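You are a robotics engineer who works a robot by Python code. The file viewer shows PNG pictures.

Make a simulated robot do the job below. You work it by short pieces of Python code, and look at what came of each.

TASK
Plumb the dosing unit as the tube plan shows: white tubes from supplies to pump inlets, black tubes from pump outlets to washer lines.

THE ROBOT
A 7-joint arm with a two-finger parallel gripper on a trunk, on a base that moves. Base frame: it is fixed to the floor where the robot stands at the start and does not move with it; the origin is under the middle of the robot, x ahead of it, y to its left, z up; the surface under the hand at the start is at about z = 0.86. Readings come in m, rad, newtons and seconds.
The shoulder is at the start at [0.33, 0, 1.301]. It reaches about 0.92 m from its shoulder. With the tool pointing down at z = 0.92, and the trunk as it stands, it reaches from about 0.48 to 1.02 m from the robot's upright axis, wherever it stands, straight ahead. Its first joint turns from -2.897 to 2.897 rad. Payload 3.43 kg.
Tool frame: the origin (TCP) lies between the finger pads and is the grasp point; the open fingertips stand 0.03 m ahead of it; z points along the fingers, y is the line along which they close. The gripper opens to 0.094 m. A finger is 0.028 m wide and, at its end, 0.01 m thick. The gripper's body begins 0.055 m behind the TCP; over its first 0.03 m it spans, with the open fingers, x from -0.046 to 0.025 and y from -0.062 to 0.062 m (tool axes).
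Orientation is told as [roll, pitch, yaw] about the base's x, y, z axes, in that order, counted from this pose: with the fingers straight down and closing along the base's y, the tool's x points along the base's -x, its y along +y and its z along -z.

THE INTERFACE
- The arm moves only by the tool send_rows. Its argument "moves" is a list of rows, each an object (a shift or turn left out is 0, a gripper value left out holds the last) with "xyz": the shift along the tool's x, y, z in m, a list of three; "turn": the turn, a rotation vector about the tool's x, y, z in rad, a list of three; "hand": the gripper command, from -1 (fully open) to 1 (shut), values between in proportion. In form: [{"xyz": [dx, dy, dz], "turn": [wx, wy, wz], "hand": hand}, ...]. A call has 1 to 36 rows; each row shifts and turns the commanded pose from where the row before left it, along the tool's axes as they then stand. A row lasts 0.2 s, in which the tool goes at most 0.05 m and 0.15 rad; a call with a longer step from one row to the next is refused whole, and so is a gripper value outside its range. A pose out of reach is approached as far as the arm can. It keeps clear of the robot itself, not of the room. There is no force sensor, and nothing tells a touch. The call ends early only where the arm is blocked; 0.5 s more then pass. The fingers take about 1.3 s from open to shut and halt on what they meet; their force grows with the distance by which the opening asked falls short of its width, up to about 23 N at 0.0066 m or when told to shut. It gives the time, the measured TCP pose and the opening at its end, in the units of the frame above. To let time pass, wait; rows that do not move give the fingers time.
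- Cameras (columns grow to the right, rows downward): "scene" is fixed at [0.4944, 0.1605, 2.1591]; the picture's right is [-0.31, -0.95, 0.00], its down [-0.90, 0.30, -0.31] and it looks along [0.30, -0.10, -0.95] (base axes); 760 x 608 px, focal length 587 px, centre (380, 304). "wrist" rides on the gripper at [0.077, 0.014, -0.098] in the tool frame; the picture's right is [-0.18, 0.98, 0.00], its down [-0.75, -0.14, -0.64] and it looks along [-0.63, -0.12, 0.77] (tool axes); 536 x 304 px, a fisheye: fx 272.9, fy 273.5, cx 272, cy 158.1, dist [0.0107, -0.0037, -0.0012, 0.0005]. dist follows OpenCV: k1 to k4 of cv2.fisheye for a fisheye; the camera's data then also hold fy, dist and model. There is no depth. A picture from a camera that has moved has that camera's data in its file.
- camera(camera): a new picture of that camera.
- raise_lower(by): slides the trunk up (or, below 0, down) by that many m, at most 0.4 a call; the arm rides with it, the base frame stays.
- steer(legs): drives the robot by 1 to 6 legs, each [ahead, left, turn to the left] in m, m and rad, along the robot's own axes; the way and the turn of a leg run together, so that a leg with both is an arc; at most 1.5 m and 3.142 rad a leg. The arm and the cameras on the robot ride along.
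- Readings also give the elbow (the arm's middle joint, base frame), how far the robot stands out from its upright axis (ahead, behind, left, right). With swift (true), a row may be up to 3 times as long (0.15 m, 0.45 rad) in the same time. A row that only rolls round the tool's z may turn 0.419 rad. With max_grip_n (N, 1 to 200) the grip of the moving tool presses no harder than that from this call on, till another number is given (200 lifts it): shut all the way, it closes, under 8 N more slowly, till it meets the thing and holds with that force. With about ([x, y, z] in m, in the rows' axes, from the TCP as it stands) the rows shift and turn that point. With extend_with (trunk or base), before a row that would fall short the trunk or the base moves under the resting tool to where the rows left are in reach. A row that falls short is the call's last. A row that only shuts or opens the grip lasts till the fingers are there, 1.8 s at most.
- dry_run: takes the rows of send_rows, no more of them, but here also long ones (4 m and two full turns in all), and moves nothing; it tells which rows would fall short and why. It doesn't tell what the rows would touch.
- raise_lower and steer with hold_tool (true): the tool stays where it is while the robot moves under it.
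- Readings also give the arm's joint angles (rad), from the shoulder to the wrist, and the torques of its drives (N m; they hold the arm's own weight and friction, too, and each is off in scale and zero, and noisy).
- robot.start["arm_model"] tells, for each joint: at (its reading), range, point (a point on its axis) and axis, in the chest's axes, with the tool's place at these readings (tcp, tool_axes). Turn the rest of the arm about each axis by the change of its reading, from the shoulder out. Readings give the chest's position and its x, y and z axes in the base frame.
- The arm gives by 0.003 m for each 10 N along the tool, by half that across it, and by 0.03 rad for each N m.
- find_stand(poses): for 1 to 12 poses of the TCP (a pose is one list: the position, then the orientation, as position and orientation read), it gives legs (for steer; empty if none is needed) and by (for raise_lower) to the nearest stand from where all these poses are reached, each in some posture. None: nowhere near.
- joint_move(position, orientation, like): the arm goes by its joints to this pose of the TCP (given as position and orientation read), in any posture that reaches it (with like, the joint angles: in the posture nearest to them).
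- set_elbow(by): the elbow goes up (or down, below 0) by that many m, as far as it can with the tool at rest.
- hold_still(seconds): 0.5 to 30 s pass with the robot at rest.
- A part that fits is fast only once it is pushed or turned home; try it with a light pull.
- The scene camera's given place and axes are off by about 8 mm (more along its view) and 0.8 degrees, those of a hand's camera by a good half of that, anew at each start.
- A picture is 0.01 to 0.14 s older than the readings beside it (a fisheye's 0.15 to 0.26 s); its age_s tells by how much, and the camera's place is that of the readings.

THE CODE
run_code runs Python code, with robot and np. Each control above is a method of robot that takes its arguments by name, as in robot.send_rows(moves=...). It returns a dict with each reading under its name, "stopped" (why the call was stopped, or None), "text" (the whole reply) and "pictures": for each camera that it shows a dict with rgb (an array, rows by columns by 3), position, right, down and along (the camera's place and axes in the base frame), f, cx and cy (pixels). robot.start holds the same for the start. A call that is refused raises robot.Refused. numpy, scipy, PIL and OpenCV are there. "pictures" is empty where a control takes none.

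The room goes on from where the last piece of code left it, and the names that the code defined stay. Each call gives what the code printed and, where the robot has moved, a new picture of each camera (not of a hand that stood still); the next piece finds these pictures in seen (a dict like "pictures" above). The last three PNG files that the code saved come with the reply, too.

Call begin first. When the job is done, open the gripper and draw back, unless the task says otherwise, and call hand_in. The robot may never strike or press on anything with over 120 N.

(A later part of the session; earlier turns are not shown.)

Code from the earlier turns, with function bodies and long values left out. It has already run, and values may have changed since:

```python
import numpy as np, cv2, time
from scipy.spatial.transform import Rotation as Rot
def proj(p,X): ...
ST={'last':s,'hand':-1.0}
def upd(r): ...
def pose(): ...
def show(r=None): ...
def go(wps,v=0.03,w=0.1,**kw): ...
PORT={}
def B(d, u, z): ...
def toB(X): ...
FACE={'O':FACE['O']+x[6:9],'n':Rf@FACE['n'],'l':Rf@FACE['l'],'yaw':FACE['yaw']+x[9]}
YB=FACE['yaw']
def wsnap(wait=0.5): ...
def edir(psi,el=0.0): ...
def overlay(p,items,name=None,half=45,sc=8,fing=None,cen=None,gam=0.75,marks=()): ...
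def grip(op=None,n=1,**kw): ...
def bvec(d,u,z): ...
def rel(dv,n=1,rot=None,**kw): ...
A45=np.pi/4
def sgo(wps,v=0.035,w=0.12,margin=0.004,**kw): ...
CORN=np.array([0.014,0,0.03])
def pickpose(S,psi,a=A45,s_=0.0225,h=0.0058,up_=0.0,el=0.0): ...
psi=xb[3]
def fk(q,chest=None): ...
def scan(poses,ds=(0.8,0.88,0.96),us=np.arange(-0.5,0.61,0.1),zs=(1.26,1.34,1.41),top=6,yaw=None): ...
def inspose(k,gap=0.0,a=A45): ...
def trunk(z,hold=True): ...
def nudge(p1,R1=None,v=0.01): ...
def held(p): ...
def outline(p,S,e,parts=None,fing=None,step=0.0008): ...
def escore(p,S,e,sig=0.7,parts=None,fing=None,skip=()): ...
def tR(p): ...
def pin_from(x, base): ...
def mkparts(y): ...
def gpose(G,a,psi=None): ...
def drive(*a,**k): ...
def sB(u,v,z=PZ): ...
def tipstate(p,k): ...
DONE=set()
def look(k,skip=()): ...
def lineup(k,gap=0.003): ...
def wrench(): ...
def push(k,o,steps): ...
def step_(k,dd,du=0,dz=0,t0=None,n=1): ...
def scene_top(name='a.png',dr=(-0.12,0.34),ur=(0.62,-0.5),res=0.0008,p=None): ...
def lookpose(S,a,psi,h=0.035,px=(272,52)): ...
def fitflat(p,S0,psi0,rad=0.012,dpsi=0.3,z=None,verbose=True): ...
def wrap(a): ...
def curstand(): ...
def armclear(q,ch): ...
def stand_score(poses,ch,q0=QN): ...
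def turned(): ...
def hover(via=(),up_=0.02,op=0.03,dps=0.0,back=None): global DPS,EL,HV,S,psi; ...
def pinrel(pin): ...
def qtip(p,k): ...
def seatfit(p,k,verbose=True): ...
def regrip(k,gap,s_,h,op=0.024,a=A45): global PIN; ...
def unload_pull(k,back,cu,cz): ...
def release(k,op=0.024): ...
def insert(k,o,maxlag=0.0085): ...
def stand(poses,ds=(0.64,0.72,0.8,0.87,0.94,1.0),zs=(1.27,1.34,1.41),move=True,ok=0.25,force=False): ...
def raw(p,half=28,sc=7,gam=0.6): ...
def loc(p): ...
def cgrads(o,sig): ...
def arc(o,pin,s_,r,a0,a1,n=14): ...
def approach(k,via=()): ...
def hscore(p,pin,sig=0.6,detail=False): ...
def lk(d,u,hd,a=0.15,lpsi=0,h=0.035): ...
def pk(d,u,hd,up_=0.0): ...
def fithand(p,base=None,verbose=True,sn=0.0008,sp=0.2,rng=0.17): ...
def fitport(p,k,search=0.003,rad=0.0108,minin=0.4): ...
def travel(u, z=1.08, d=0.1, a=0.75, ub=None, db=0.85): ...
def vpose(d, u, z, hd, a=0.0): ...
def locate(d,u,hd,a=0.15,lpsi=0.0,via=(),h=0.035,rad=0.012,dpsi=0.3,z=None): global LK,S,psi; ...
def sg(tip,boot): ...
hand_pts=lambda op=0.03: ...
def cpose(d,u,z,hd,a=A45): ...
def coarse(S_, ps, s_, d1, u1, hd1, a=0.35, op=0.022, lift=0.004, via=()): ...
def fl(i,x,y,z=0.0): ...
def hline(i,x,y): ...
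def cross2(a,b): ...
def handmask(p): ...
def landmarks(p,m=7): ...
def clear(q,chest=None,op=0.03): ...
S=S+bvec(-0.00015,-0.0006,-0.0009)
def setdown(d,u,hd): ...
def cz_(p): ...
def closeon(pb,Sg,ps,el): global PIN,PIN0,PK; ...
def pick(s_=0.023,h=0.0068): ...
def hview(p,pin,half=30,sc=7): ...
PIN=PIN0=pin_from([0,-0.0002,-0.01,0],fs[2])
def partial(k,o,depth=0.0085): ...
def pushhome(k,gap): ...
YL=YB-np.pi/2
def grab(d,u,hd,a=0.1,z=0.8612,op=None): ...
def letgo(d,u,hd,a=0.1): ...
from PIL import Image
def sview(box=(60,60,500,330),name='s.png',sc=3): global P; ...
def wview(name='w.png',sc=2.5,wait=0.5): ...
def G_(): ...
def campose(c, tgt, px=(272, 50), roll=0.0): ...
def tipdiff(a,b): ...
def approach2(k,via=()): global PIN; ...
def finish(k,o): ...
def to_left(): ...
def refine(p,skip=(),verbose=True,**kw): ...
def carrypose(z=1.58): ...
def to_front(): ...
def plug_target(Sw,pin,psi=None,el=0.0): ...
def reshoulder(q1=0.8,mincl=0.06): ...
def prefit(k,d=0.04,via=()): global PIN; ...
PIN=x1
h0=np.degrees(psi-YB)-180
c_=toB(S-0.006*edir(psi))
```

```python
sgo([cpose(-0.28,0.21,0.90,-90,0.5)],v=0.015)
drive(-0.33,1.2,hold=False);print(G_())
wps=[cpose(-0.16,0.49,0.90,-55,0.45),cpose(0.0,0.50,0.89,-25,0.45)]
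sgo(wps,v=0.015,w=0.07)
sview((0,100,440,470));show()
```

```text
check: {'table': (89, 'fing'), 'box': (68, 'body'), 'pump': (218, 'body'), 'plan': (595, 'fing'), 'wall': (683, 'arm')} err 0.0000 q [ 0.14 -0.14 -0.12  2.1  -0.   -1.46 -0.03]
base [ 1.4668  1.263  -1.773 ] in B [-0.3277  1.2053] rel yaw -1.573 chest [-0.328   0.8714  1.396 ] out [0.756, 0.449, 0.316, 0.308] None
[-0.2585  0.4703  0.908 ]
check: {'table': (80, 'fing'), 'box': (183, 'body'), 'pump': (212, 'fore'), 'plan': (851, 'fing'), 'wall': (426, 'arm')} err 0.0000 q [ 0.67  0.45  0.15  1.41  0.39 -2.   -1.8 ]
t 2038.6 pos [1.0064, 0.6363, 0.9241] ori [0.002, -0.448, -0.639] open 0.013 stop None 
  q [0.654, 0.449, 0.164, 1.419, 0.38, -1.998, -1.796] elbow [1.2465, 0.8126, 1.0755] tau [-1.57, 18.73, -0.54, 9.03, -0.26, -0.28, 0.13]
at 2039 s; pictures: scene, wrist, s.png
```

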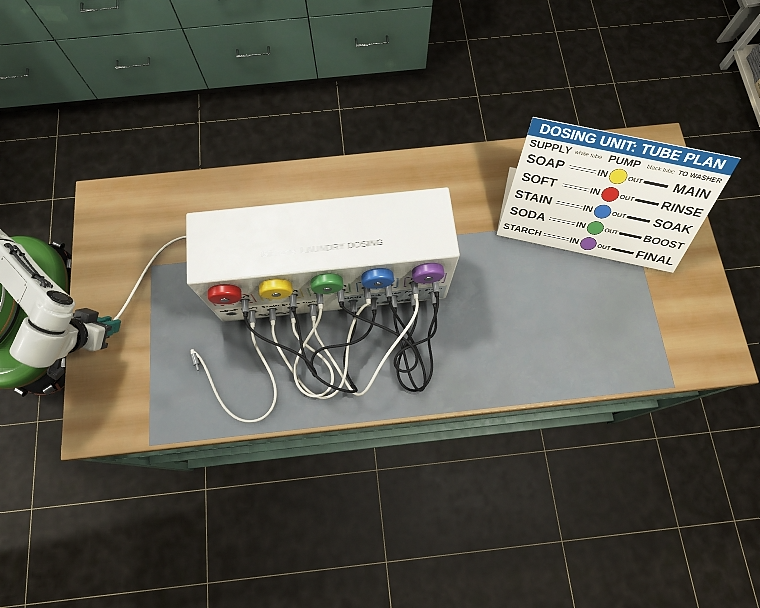

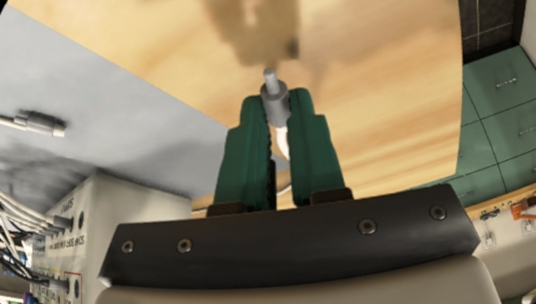

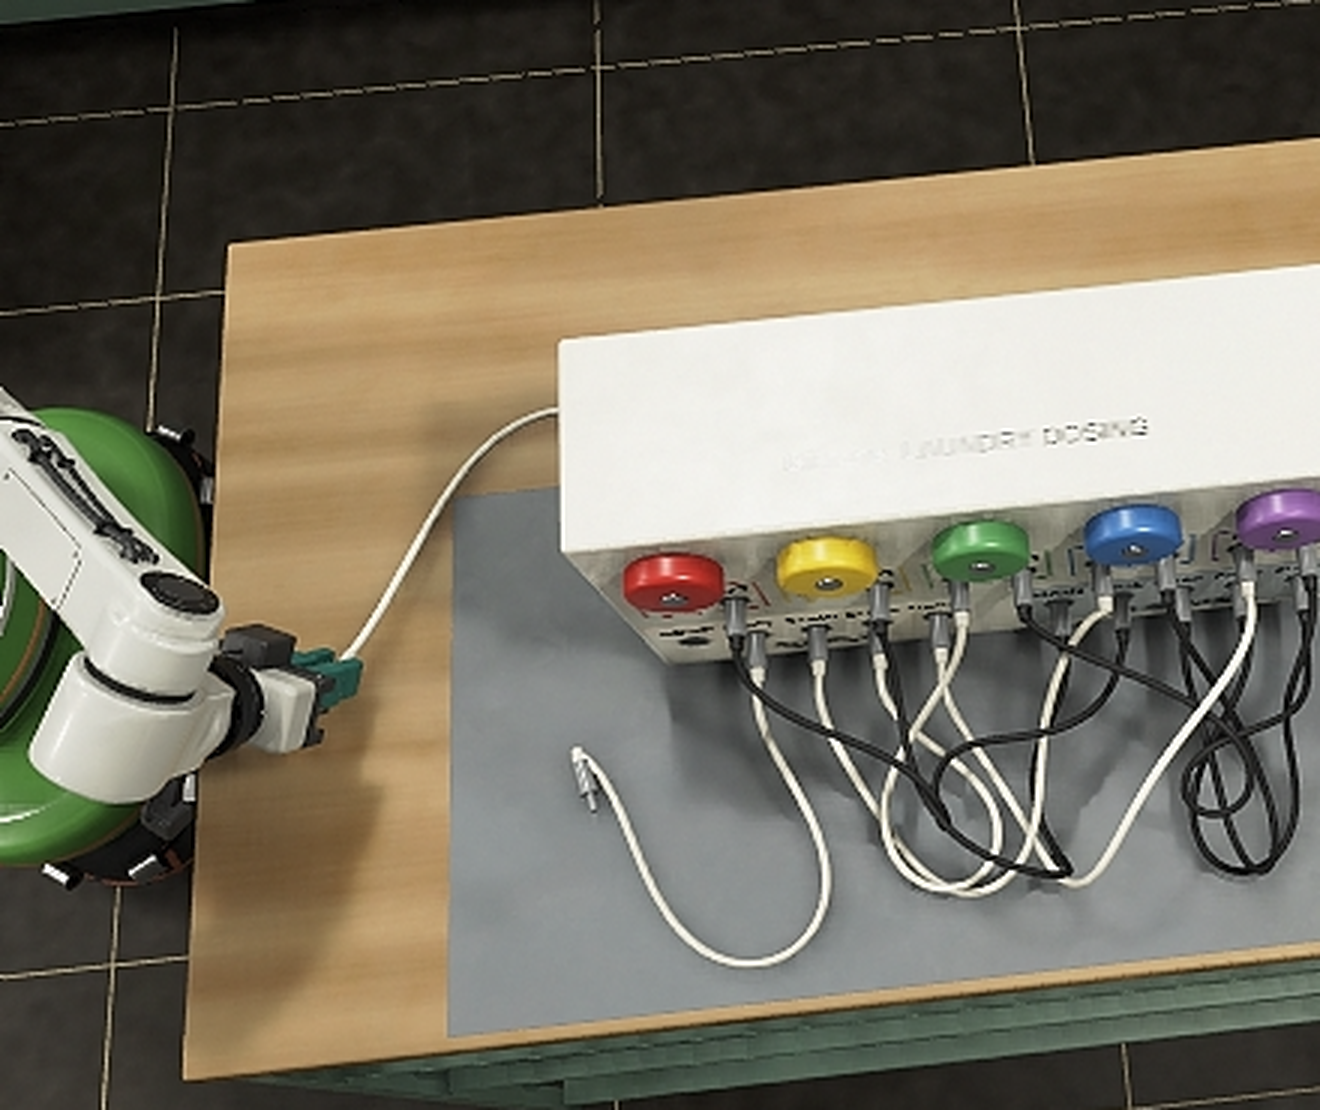

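```python
sgo([cpose(0.09,0.52,0.885,-25,0.45),cpose(0.09,0.52,0.8615,-25,0.45)],v=0.01,w=0.07)
grip(0.018);grip(0.03)
sgo([cpose(0.09,0.52,0.93,-25,0.45)],v=0.012);upd(robot.hold_still(seconds=1))
sgo([cpose(0.05,0.5,1.03,-80,0.3),cpose(0.0,0.5,1.05,-140,0.3)],v=0.03,w=0.14)
drive(-0.42,1.06,hold=False)
sview((0,100,440,470));show();print(G_())
```

```text
check: {'table': (51, 'fing'), 'box': (192, 'fore'), 'pump': (215, 'fore'), 'plan': (872, 'fore'), 'wall': (593, 'arm')} err 0.0000 q [ 0.84  0.66  0.13  0.96  0.32 -1.83 -2.03]
check: {'table': (73, 'fing'), 'box': (227, 'fore'), 'pump': (241, 'fore'), 'plan': (900, 'fore'), 'wall': (581, 'arm')} err 0.0002 q [ 0.98  0.64 -0.12  1.22  0.52 -2.01 -1.84]
check: {'table': (127, 'fing'), 'box': (183, 'body'), 'pump': (214, 'body'), 'plan': (854, 'body'), 'wall': (499, 'arm')} err 0.0002 q [ 1.44  0.57 -1.12  2.05  0.39 -2.01  0.77]
base [ 1.5258  1.0945 -1.778 ] in B [-0.4191  1.0519] rel yaw -1.578 chest [-0.4173  0.7248  1.3953] out [0.747, 0.45, 0.313, 0.367] None
t 2053.2 pos [1.0583, 0.4733, 1.0835] ori [-0.001, -0.295, -2.642] open 0.0297 stop None 
  q [1.436, 0.572, -1.115, 2.047, 0.394, -2.012, 0.766] elbow [1.2393, 0.758, 1.0939] tau [-1.6, 14.29, 4.84, 7.17, -0.74, 0.07, 0.12]
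[-0.0861  0.3513  1.0558]
at 2053 s; pictures: scene, wrist, s.png
```

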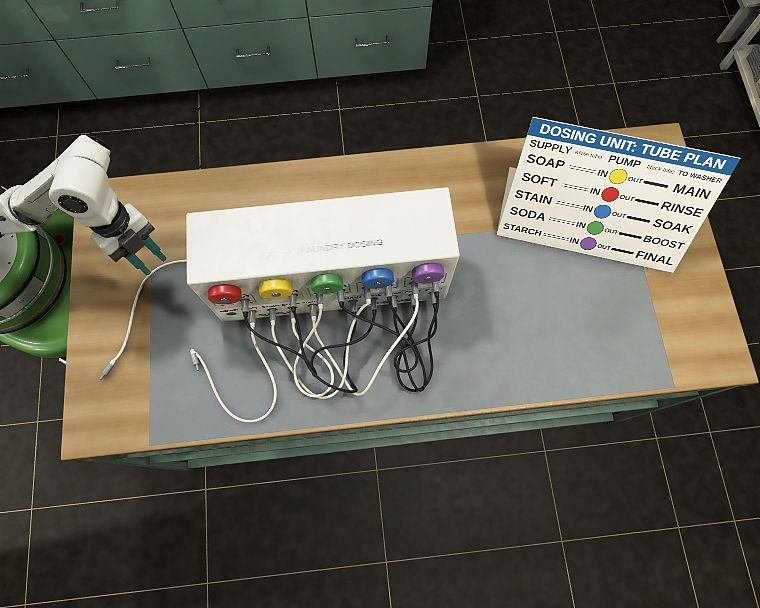

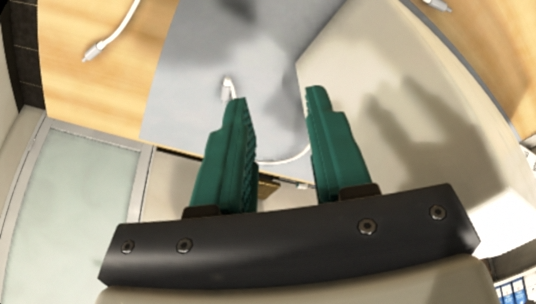

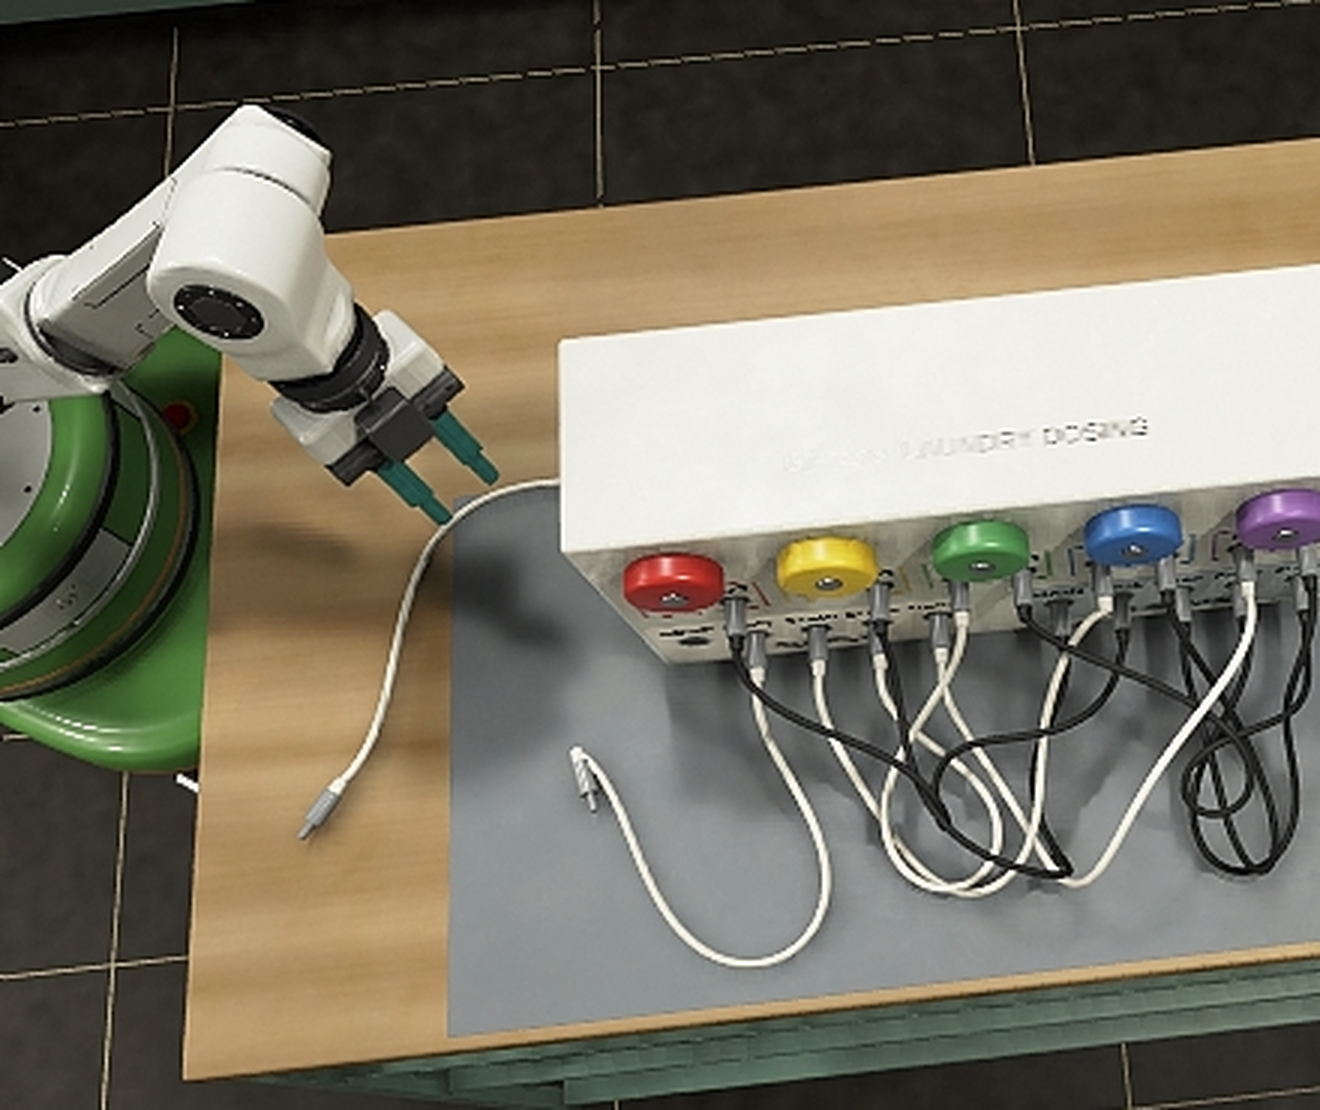

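```python
d_,u_,hd_=sg((100,379.5),(113,361))
trunk(1.41)
sgo([gpose(B(0.04,0.49,1.05),0.4,YL-1.2)],v=0.03)
upd(robot.set_elbow(by=-0.1))
locate(d_+0.004,u_,hd_-360,a=0.2,lpsi=-185)
hover(back=bvec(0,0,0.015));show()
```

```text
guess [0.086 0.521] 145
check: {'table': (176, 'elbow'), 'box': (53, 'body'), 'pump': (120, 'fing'), 'plan': (716, 'body'), 'wall': (582, 'arm')} err 0.0000 q [ 1.76  0.46 -1.03  2.01  0.22 -1.88  0.6 ]
check: {'table': (85, 'fing'), 'box': (145, 'fore'), 'pump': (172, 'fore'), 'plan': (819, 'fore'), 'wall': (630, 'arm')} err 0.0000 q [ 1.37  0.42 -0.51  1.42  0.06 -1.64  0.78]
plug at [ 93.2 522.3 867.5] heading rel 143.9 deg score 3.39
check: {'table': (51, 'cam'), 'box': (73, 'fore'), 'pump': (124, 'fore'), 'plan': (739, 'fore'), 'wall': (642, 'arm')} err 0.0000 q [ 1.18  0.32 -0.59  1.24 -0.61 -1.52  1.61]
joint fit: shift [-0.2  0.1  0.4] z 867.8 dpsi -0.2 el 0.4 lat -0.5 score 7.57
t 2062.6 pos [0.9426, 0.6527, 0.9104] ori [0.006, -0.789, 2.309] open 0.0297 stop None 
  q [1.199, 0.319, -0.611, 1.241, -0.607, -1.524, 1.62] elbow [1.3232, 0.7297, 1.0695] tau [-1.39, 16.23, 1.46, 8.86, -1.27, -0.2, 0.1]
at 2063 s; pictures: scene, wrist, a.png
```

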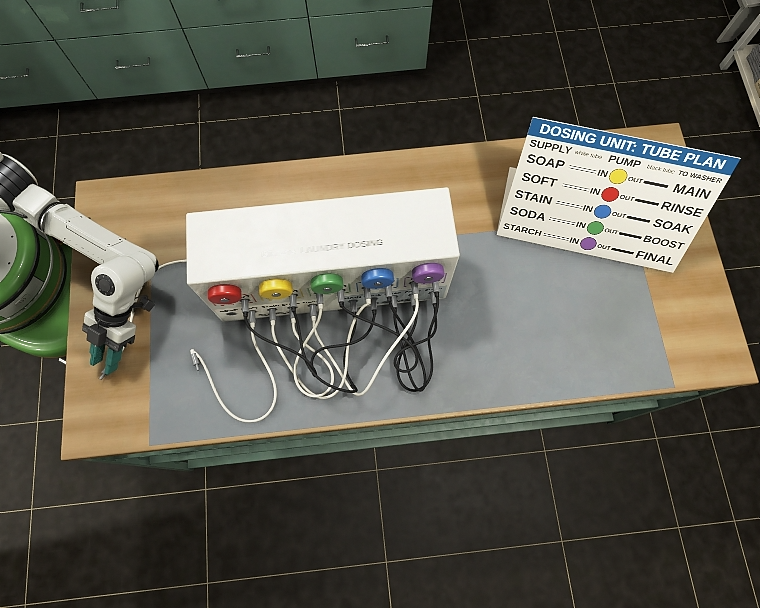

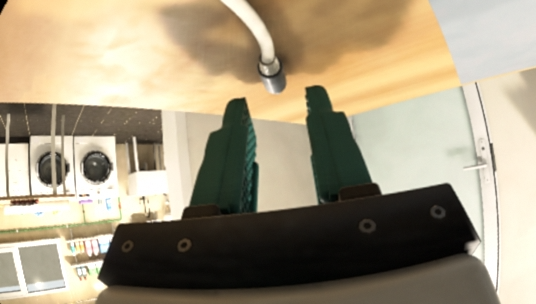

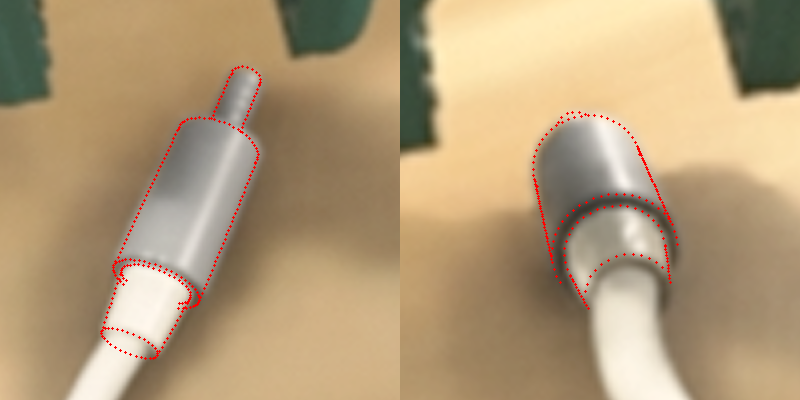

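```python
pick()
Image.fromarray(hview(PK,PIN)).save('a.png')
g=G_()
sgo([gpose(B(g[0]-0.005,g[1]-0.005,g[2]+0.04),A45,psi)],v=0.01)
sgo([gpose(B(0.05,0.49,1.05),0.8,YL-1.7),gpose(B(0.02,0.44,1.22),1.1,YL-1.2),gpose(B(0.0,0.40,1.42),1.5,YL-0.8)],v=0.02,w=0.08)
sgo([carrypose(1.69)],v=0.02,w=0.08)
print(G_());sview((0,100,440,470),name='s0.png')
to_front()
drive(0.85,0.82,hold=False,yaw=YB)
upd(robot.hold_still(seconds=5));print(G_());show()
```

```text
corner err mm: along 0.4 side 0.3 up 0.8 tries 3
opening 0.0126 | shoulder ahead of corner 22.6, axis above corner 6.0 mm, pitch 0.0
in hand: dy 0.08 dn -0.17 mm dpitch 0.3 dyaw -0.2 deg, scores [ 5.5  6.5 -5.1  4.4] | shoulder ahead of corner 22.6, axis above corner 5.8 mm, pitch 0.4
check: {'table': (50, 'cam'), 'box': (68, 'fore'), 'pump': (122, 'fore'), 'plan': (733, 'fore'), 'wall': (659, 'arm')} err 0.0000 q [ 1.18  0.32 -0.6   1.3  -0.61 -1.58  1.59]
check: {'table': (91, 'cam'), 'box': (71, 'fore'), 'pump': (129, 'fore'), 'plan': (736, 'fore'), 'wall': (636, 'arm')} err 0.0000 q [ 1.32  0.59 -0.6   2.5   0.03 -1.5   0.32]
check: {'table': (204, 'elbow'), 'box': (283, 'elbow'), 'pump': (327, 'elbow'), 'plan': (842, 'fing'), 'wall': (663, 'arm')} err 0.0000 q [ 1.16  1.2  -0.45  2.14  0.32 -1.27  0.46]
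[-0.0227  0.3073  1.6924]
base [ 1.2134  1.187  -1.779 ] in B [-0.0945  1.0803] rel yaw -1.579 chest [-0.0945  0.7521  1.4086] out [0.764, 0.45, 0.328, 0.409] None
base [ 1.2187  1.1879 -0.187 ] in B [-0.0995  1.0823] rel yaw 0.013 chest [-0.4321  1.0872  1.4101] out [0.764, 0.45, 0.337, 0.409] None
base [ 1.2071  1.1264 -0.187 ] in B [-0.1004  1.0197] rel yaw 0.013 chest [-0.4344  1.023   1.4097] out [0.764, 0.45, 0.34, 0.41] None
base [ 0.8103  1.1883 -0.189 ] in B [0.3008 1.0013] rel yaw 0.011 chest [-0.0287  1.0055  1.4102] out [0.764, 0.45, 0.34, 0.409] None
base [ 0.4578  1.2466 -0.185 ] in B [0.6578 0.9883] rel yaw 0.015 chest [0.3277 0.9928 1.4087] out [0.764, 0.45, 0.337, 0.409] None
base [ 0.229   1.1213 -0.191 ] in B [0.8571 0.8199] rel yaw 0.009 chest [0.5245 0.8255 1.4095] out [0.764, 0.45, 0.3, 0.409] None
base [ 0.2424  1.1198 -0.193 ] in B [0.8437 0.8211] rel yaw 0.007 chest [0.5157 0.8227 1.4101] out [0.764, 0.45, 0.301, 0.409] None
[0.0933 0.431  1.6916]
t 2106.8 pos [0.879, 0.6059, 1.694] ori [3.132, -1.292, 2.447] open 0.0126 stop None 
  q [1.164, 1.203, -0.447, 2.138, 0.319, -1.278, 0.466] elbow [0.6525, 0.7048, 1.3087] tau [-1.48, 20.89, 3.94, 1.84, -0.33, 0.89, 0.11]
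at 2107 s; pictures: scene, wrist, a.png, s0.png
```

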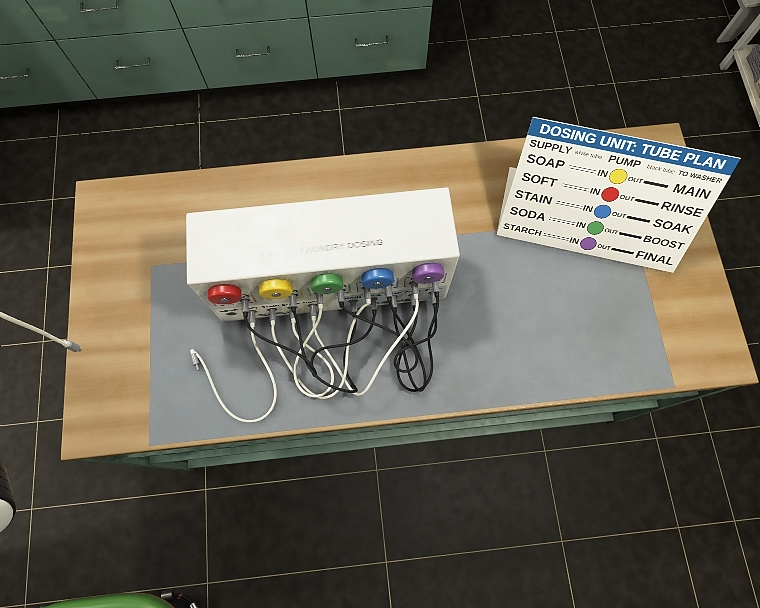

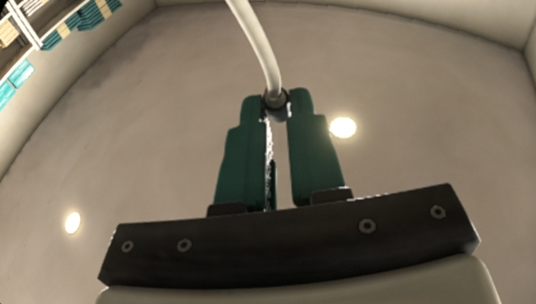

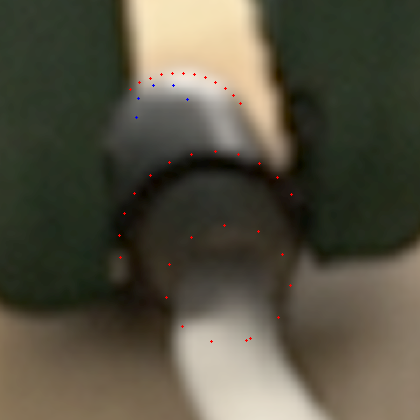

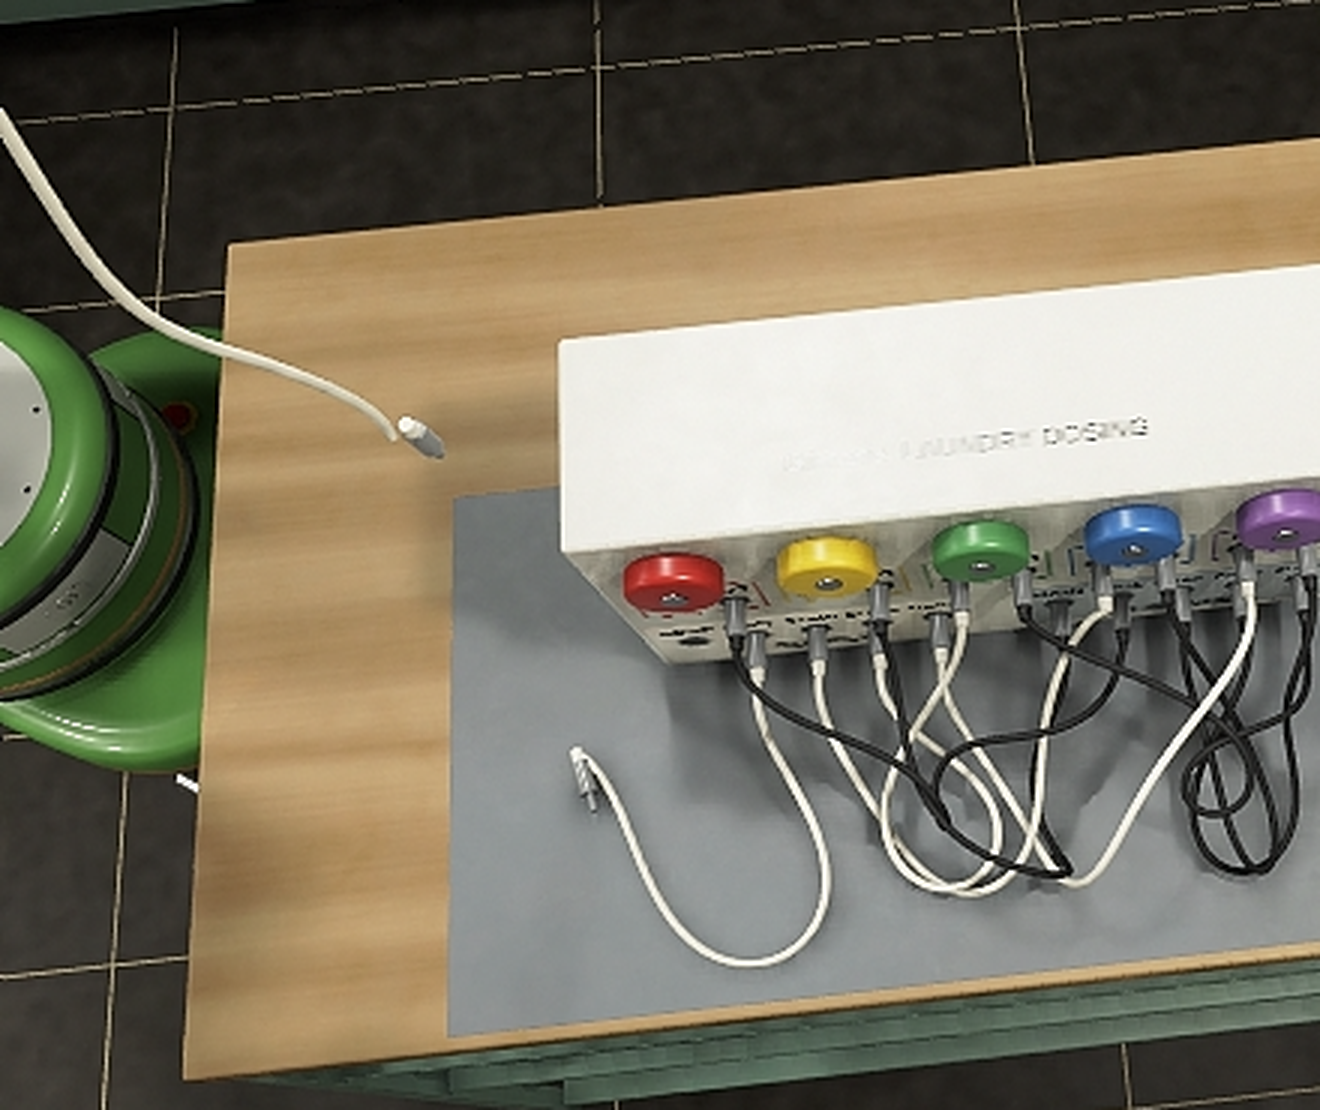

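```python
sgo([gpose(B(0.03,0.48,1.55),1.75,YB-0.4),gpose(B(0.01,0.50,1.39),1.45,YB-0.3)],v=0.015,w=0.06)
upd(robot.hold_still(seconds=3))
sview((0,150,440,480),name='s0.png')
sgo([gpose(B(0.02,0.495,1.34),1.35,YB-0.25),gpose(B(0.07,0.43,1.305),1.25,YB-0.25),gpose(B(0.11,0.35,1.25),1.05,YB-0.25)],v=0.012,w=0.06)
sview((0,150,440,480));show()
```

```text
check: {'table': (234, 'elbow'), 'box': (336, 'fing'), 'pump': (365, 'fing'), 'plan': (924, 'fing'), 'wall': (707, 'arm')} err 0.0000 q [ 1.17  0.66 -0.72  2.28  0.31 -1.26  0.3 ]
check: {'table': (229, 'elbow'), 'box': (177, 'fing'), 'pump': (184, 'fing'), 'plan': (776, 'fing'), 'wall': (697, 'arm')} err 0.0000 q [ 1.51  0.67 -0.66  2.03  0.81 -1.44 -0.1 ]
t 2123.9 pos [0.8526, 0.5208, 1.272] ori [-0.003, -1.048, -0.451] open 0.0126 stop None 
  q [1.501, 0.67, -0.648, 2.037, 0.798, -1.449, -0.096] elbow [0.5522, 0.8028, 1.1369] tau [-1.42, 18.68, 4.25, 6.99, -0.35, 0.88, 0.12]
at 2124 s; pictures: scene, wrist, s0.png, s.png
```

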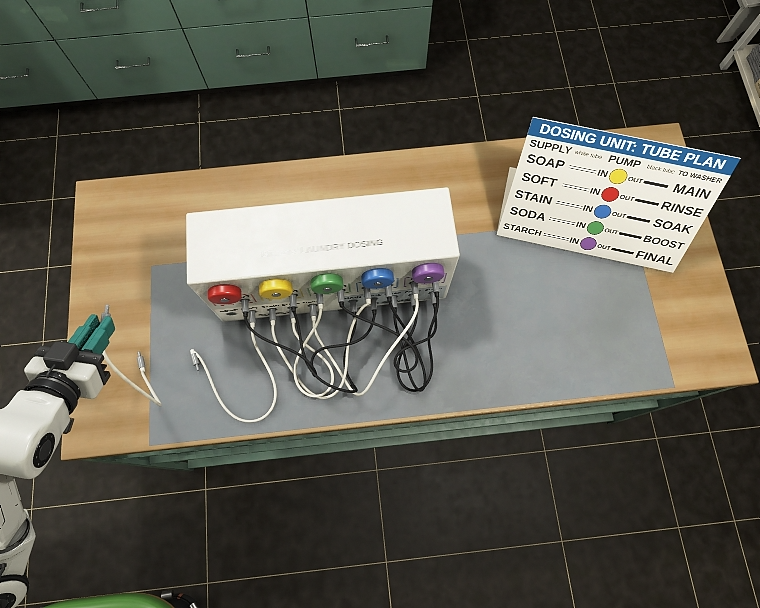

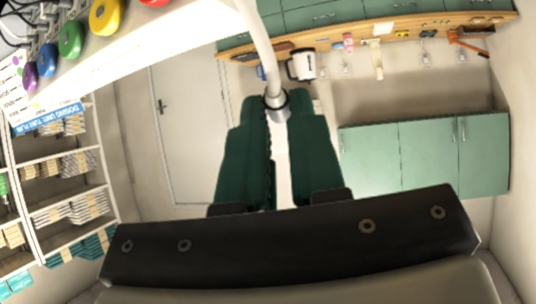

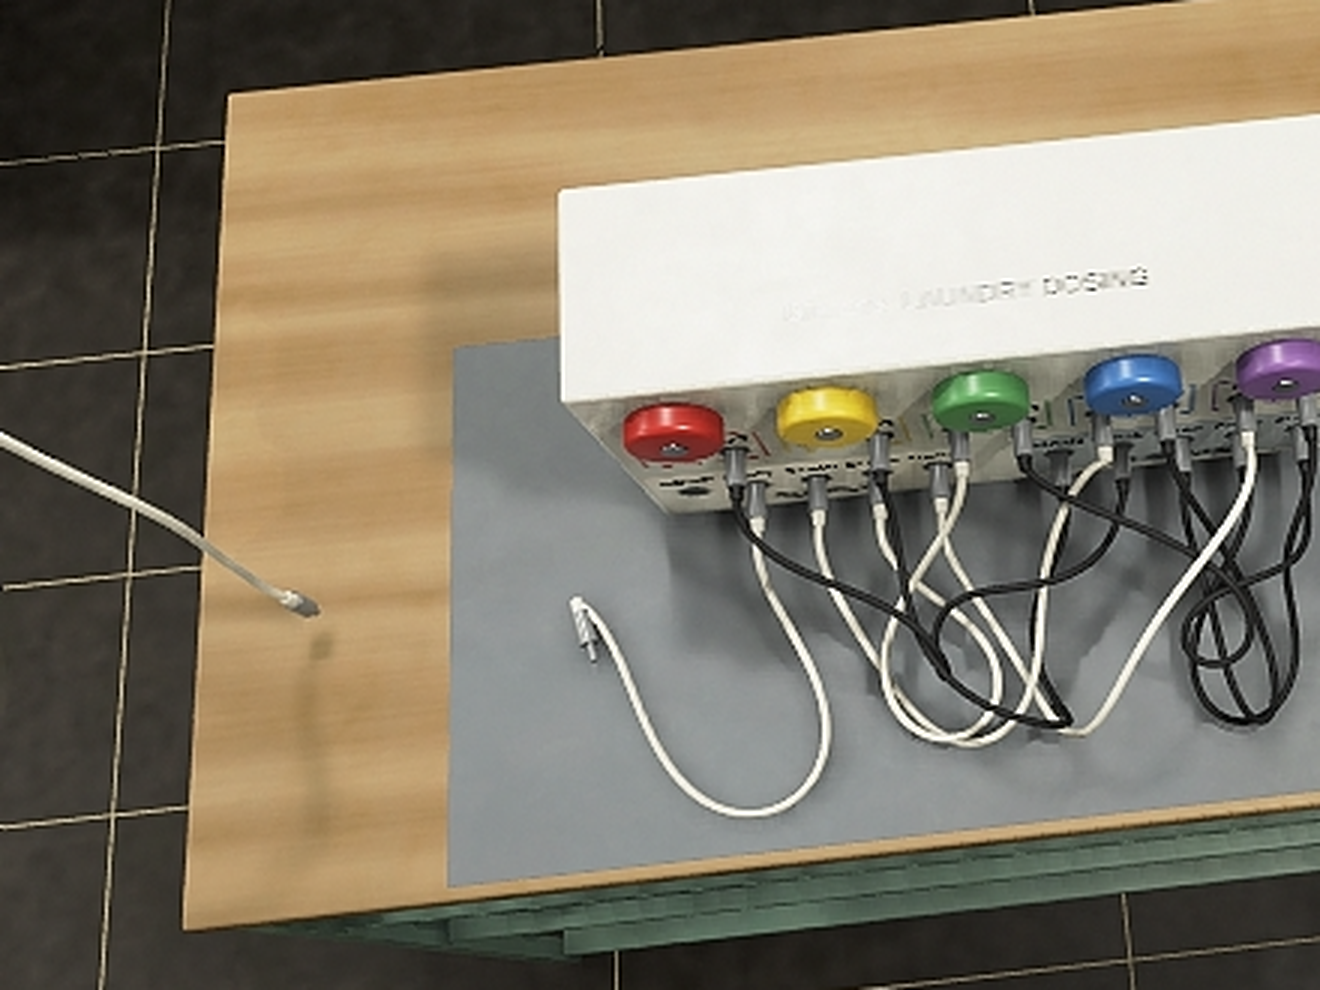

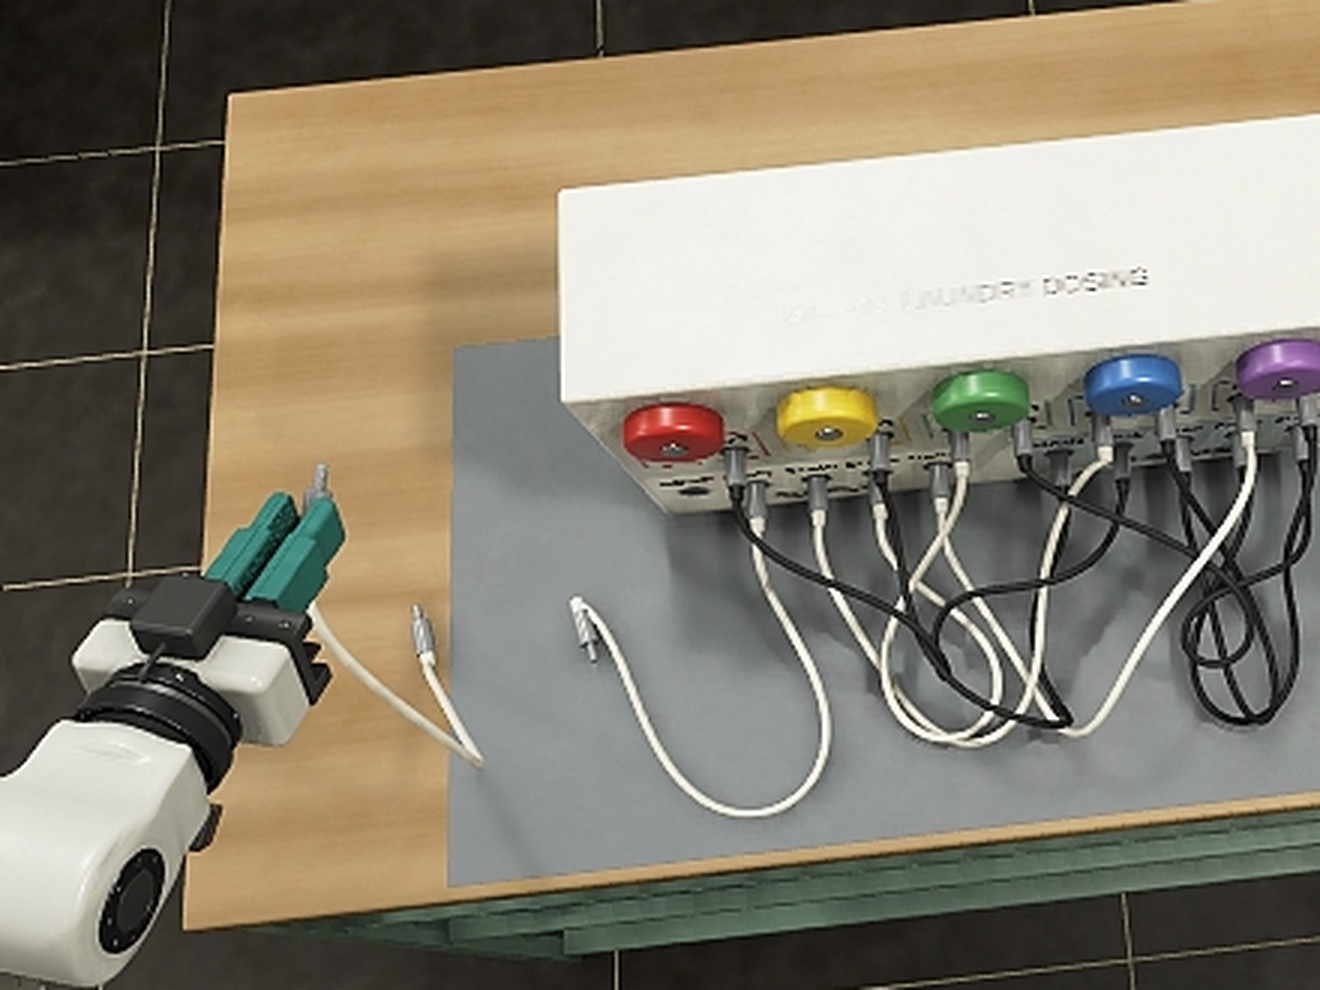

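```python
sgo([gpose(B(0.12,0.28,1.16),0.85,YB-0.2),gpose(B(0.11,0.245,1.05),0.78,YB-0.05)],v=0.012,w=0.06)
drive(0.85,0.30)
upd(robot.set_elbow(by=-0.1))
ROLL=-0.42
pp,Rp=plug_target(B(0,*PORT['SOAP']),PIN);print(toB(pp+Rp@np.array([0,0.062,-0.06])),toB(pp+Rp@np.array([0,-0.062,-0.06])))
o,x1=approach2('SOAP',via=[plug_target(B(0.08,0.235,1.0),PIN)]);show()
```

```text
check: {'table': (214, 'cam'), 'box': (89, 'fing'), 'pump': (65, 'fing'), 'plan': (656, 'body'), 'wall': (741, 'arm')} err 0.0000 q [ 1.45  0.83 -0.7   1.23  1.02 -1.27 -0.7 ]
base [ 0.1291  0.6112 -0.205 ] in B [0.8534 0.3001] rel yaw -0.005 chest [0.5257 0.3034 1.4093] out [0.765, 0.45, 0.318, 0.337] None
[0.0762 0.3086 0.9549] [0.0756 0.1954 1.0054]
check: {'table': (126, 'cam'), 'box': (42, 'fing'), 'pump': (46, 'fing2'), 'plan': (637, 'fing'), 'wall': (901, 'arm')} err 0.0000 q [ 1.03 -0.22 -1.02  2.01 -0.47 -1.06 -0.23]
in hand: dy -0.13 dn -0.15 mm dpitch 1.7 dyaw -0.5 deg, scores [ 5.2  5.3 -5.9  2.3] | shoulder ahead of corner 22.8, axis above corner 5.6 mm, pitch 2.1
check: {'table': (74, 'cam'), 'box': (26, 'fing'), 'pump': (48, 'motor'), 'plan': (632, 'fing'), 'wall': (937, 'arm')} err 0.0000 q [ 1.04 -0.2  -1.02  1.83 -0.49 -0.91 -0.15]
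  SOAP tip gap 9.7 du 0.88 dz -0.25 mm; axis yaw 0.1 pitch 0.1 deg; finger gap 26.4
  SOAP tip gap 2.9 du -0.84 dz -0.24 mm; axis yaw 0.1 pitch 0.1 deg; finger gap 19.7
  SOAP tip gap 2.8 du -0.28 dz 0.58 mm; axis yaw 0.1 pitch 0.1 deg; finger gap 19.5
  SOAP tip gap 2.6 du -0.20 dz -0.01 mm; axis yaw 0.1 pitch 0.0 deg; finger gap 19.3
  ports used 9 corr [-0.3 -0.5  0.1  0.3 -0.  -0.3]
in hand: dy 0.10 dn 0.30 mm dpitch 3.0 dyaw -0.7 deg, scores [ 6.3  2.7 -4.4  2.8] | shoulder ahead of corner 22.9, axis above corner 6.0 mm, pitch 3.3
tip diff 2.1
t 2148.1 pos [0.9031, 0.387, 0.9416] ori [-0.563, -0.695, 0.19] open 0.0126 stop None 
  q [1.023, -0.169, -1.023, 1.81, -0.489, -0.918, -0.115] elbow [0.4656, 0.6025, 1.0408] tau [-1.55, 3.03, -1.15, 9.75, -1.04, 0.63, 0.1]
at 2148 s; pictures: scene, wrist, b.png
```

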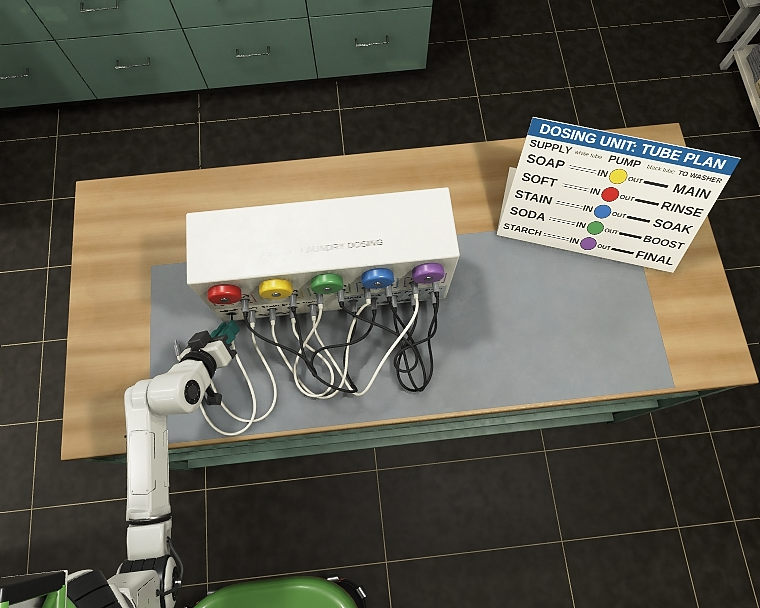

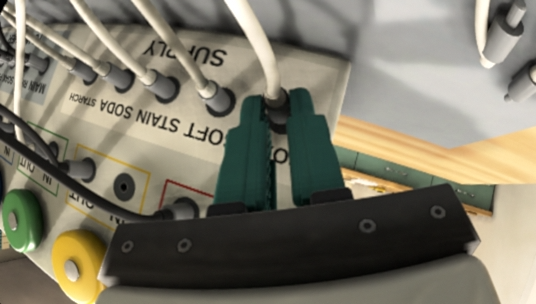

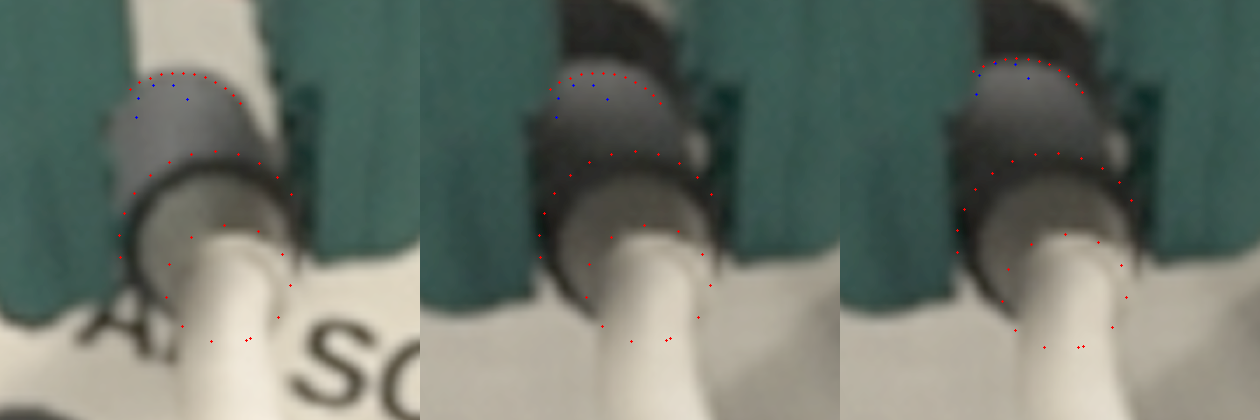

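```python
def regrip(k,gap,s_,h,op=0.024,a=A45):
    global PIN
    Sw=B(gap,*PORT[k]);pp,Rp=pickpose(Sw,YB,a=a,s_=s_,h=h);pp=pp-0.0005*FACE['l']
    Q=Rot.from_rotvec(FACE['n']*ROLL).as_matrix();pp=Sw+Q@(pp-Sw);Rp=Q@Rp
    if abs(ST['last']['opening']-op)>0.003: grip(op)
    sgo([(pp+Q@bvec(0.012,0,0.022),Rp),(pp,Rp)],v=0.012,margin=0.0)
    for _ in range(2):
        p=look(k);t,R=tR(p);err=t+R@CORN-(pp+Rp@CORN)
        if np.linalg.norm(err)<0.0006: break
        rel(-err)
    p=look(k);t,R=tR(p);PIN={'S':R.T@(Sw-t),'e':R.T@FACE['n']}
    grip(None,n=2);p=look(k);print('opening',p['open'],pinrel(PIN));return p
def release(k,op=0.024):
    grip(op);DONE.add(k);p,R=pose();Q=Rot.from_rotvec(FACE['n']*ROLL).as_matrix()
    go([(p+Q@bvec(0.012,0,0.014),R),(p+Q@bvec(0.045,0,0.05),R)],v=0.008)
    p=refine(wsnap(),skip=DONE,verbose=False);g=seatfit(p,k)
    overlay(p,[(B(0,*PORT[k]),FACE['n'])],half=35,sc=6,name='a.png');return g
PIN=x1;pf,o=lineup('SOAP')
print(finish('SOAP',o));show()
```

```text
check: {'table': (78, 'body'), 'box': (25, 'fing'), 'pump': (43, 'motor'), 'plan': (632, 'fing'), 'wall': (951, 'arm')} err 0.0000 q [ 1.02 -0.16 -1.04  1.83 -0.49 -1.   -0.11]
  SOAP tip gap 10.4 du 0.80 dz -0.62 mm; axis yaw -0.3 pitch 0.0 deg; finger gap 26.4
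  SOAP tip gap 2.7 du -0.58 dz 0.34 mm; axis yaw -0.3 pitch 0.1 deg; finger gap 18.7
  SOAP tip gap 2.8 du -0.55 dz 0.27 mm; axis yaw -0.3 pitch 0.1 deg; finger gap 18.8
  SOAP tip gap 3.0 du -0.49 dz -0.37 mm; axis yaw -0.3 pitch 0.1 deg; finger gap 19.0
  SOAP tip gap 2.8 du 0.60 dz -0.75 mm; axis yaw -0.3 pitch 0.1 deg; finger gap 18.8
  ports used 11 corr [-1.1 -0.5  1.2 -0.4  0.2 -0.7]
SOAP cmd/real: 2.5/0.1(6N) 5.0/0.4(14N) | du -0.0 dz -1.4 finger gap 15.4 on the face?
False
t 2156.9 pos [0.9031, 0.389, 0.9403] ori [-0.53, -0.647, 0.155] open 0.0126 stop None 
  q [1.009, -0.129, -1.049, 1.81, -0.482, -1.012, -0.082] elbow [0.473, 0.5879, 1.0365] tau [-1.44, 3.52, -0.74, 9.75, -1.15, 0.6, 0.12]
at 2157 s; pictures: scene, wrist
```

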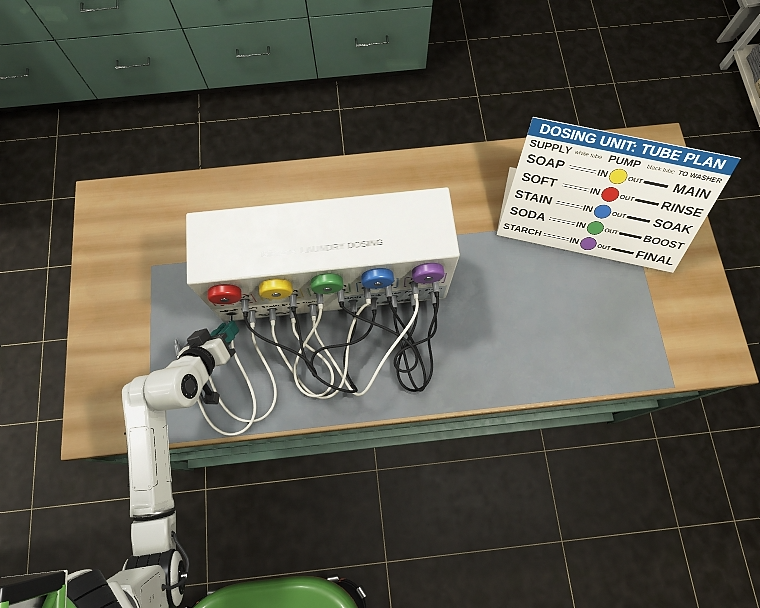

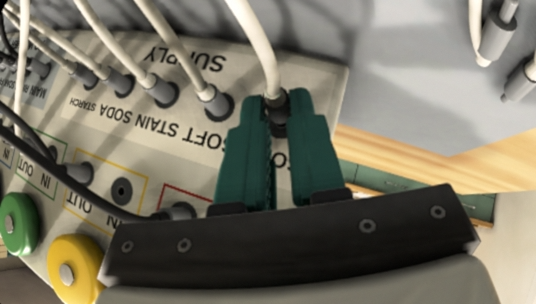

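```python
p=look('SOAP');x1=fithand(p,PIN0);print(tipdiff(x1,PIN))
Image.fromarray(np.hstack([hview(p,PIN),hview(p,x1)])).save('b.png')
o=tipstate(p,'SOAP')
overlay(p,[],cen=proj(p,B(0,*PORT['SOAP']))[0],half=40,sc=9,marks=[B(0,PORT['SOAP'][0]+0.0105*np.cos(t),PORT['SOAP'][1]+0.0105*np.sin(t)) for t in np.arange(0,6.28,0.5)]+[B(0,*PORT['SOAP'])],name='a.png',gam=0.55)
```

```text
in hand: dy 0.08 dn 0.28 mm dpitch 2.9 dyaw -0.4 deg, scores [ 6.4  2.3 -4.4  2.9] | shoulder ahead of corner 22.9, axis above corner 6.0 mm, pitch 3.3
0.00015547353882788665
  SOAP tip gap 4.3 du 0.97 dz -0.96 mm; axis yaw -0.1 pitch -0.1 deg; finger gap 20.3
at 2157 s; pictures: scene, wrist, b.png, a.png
```

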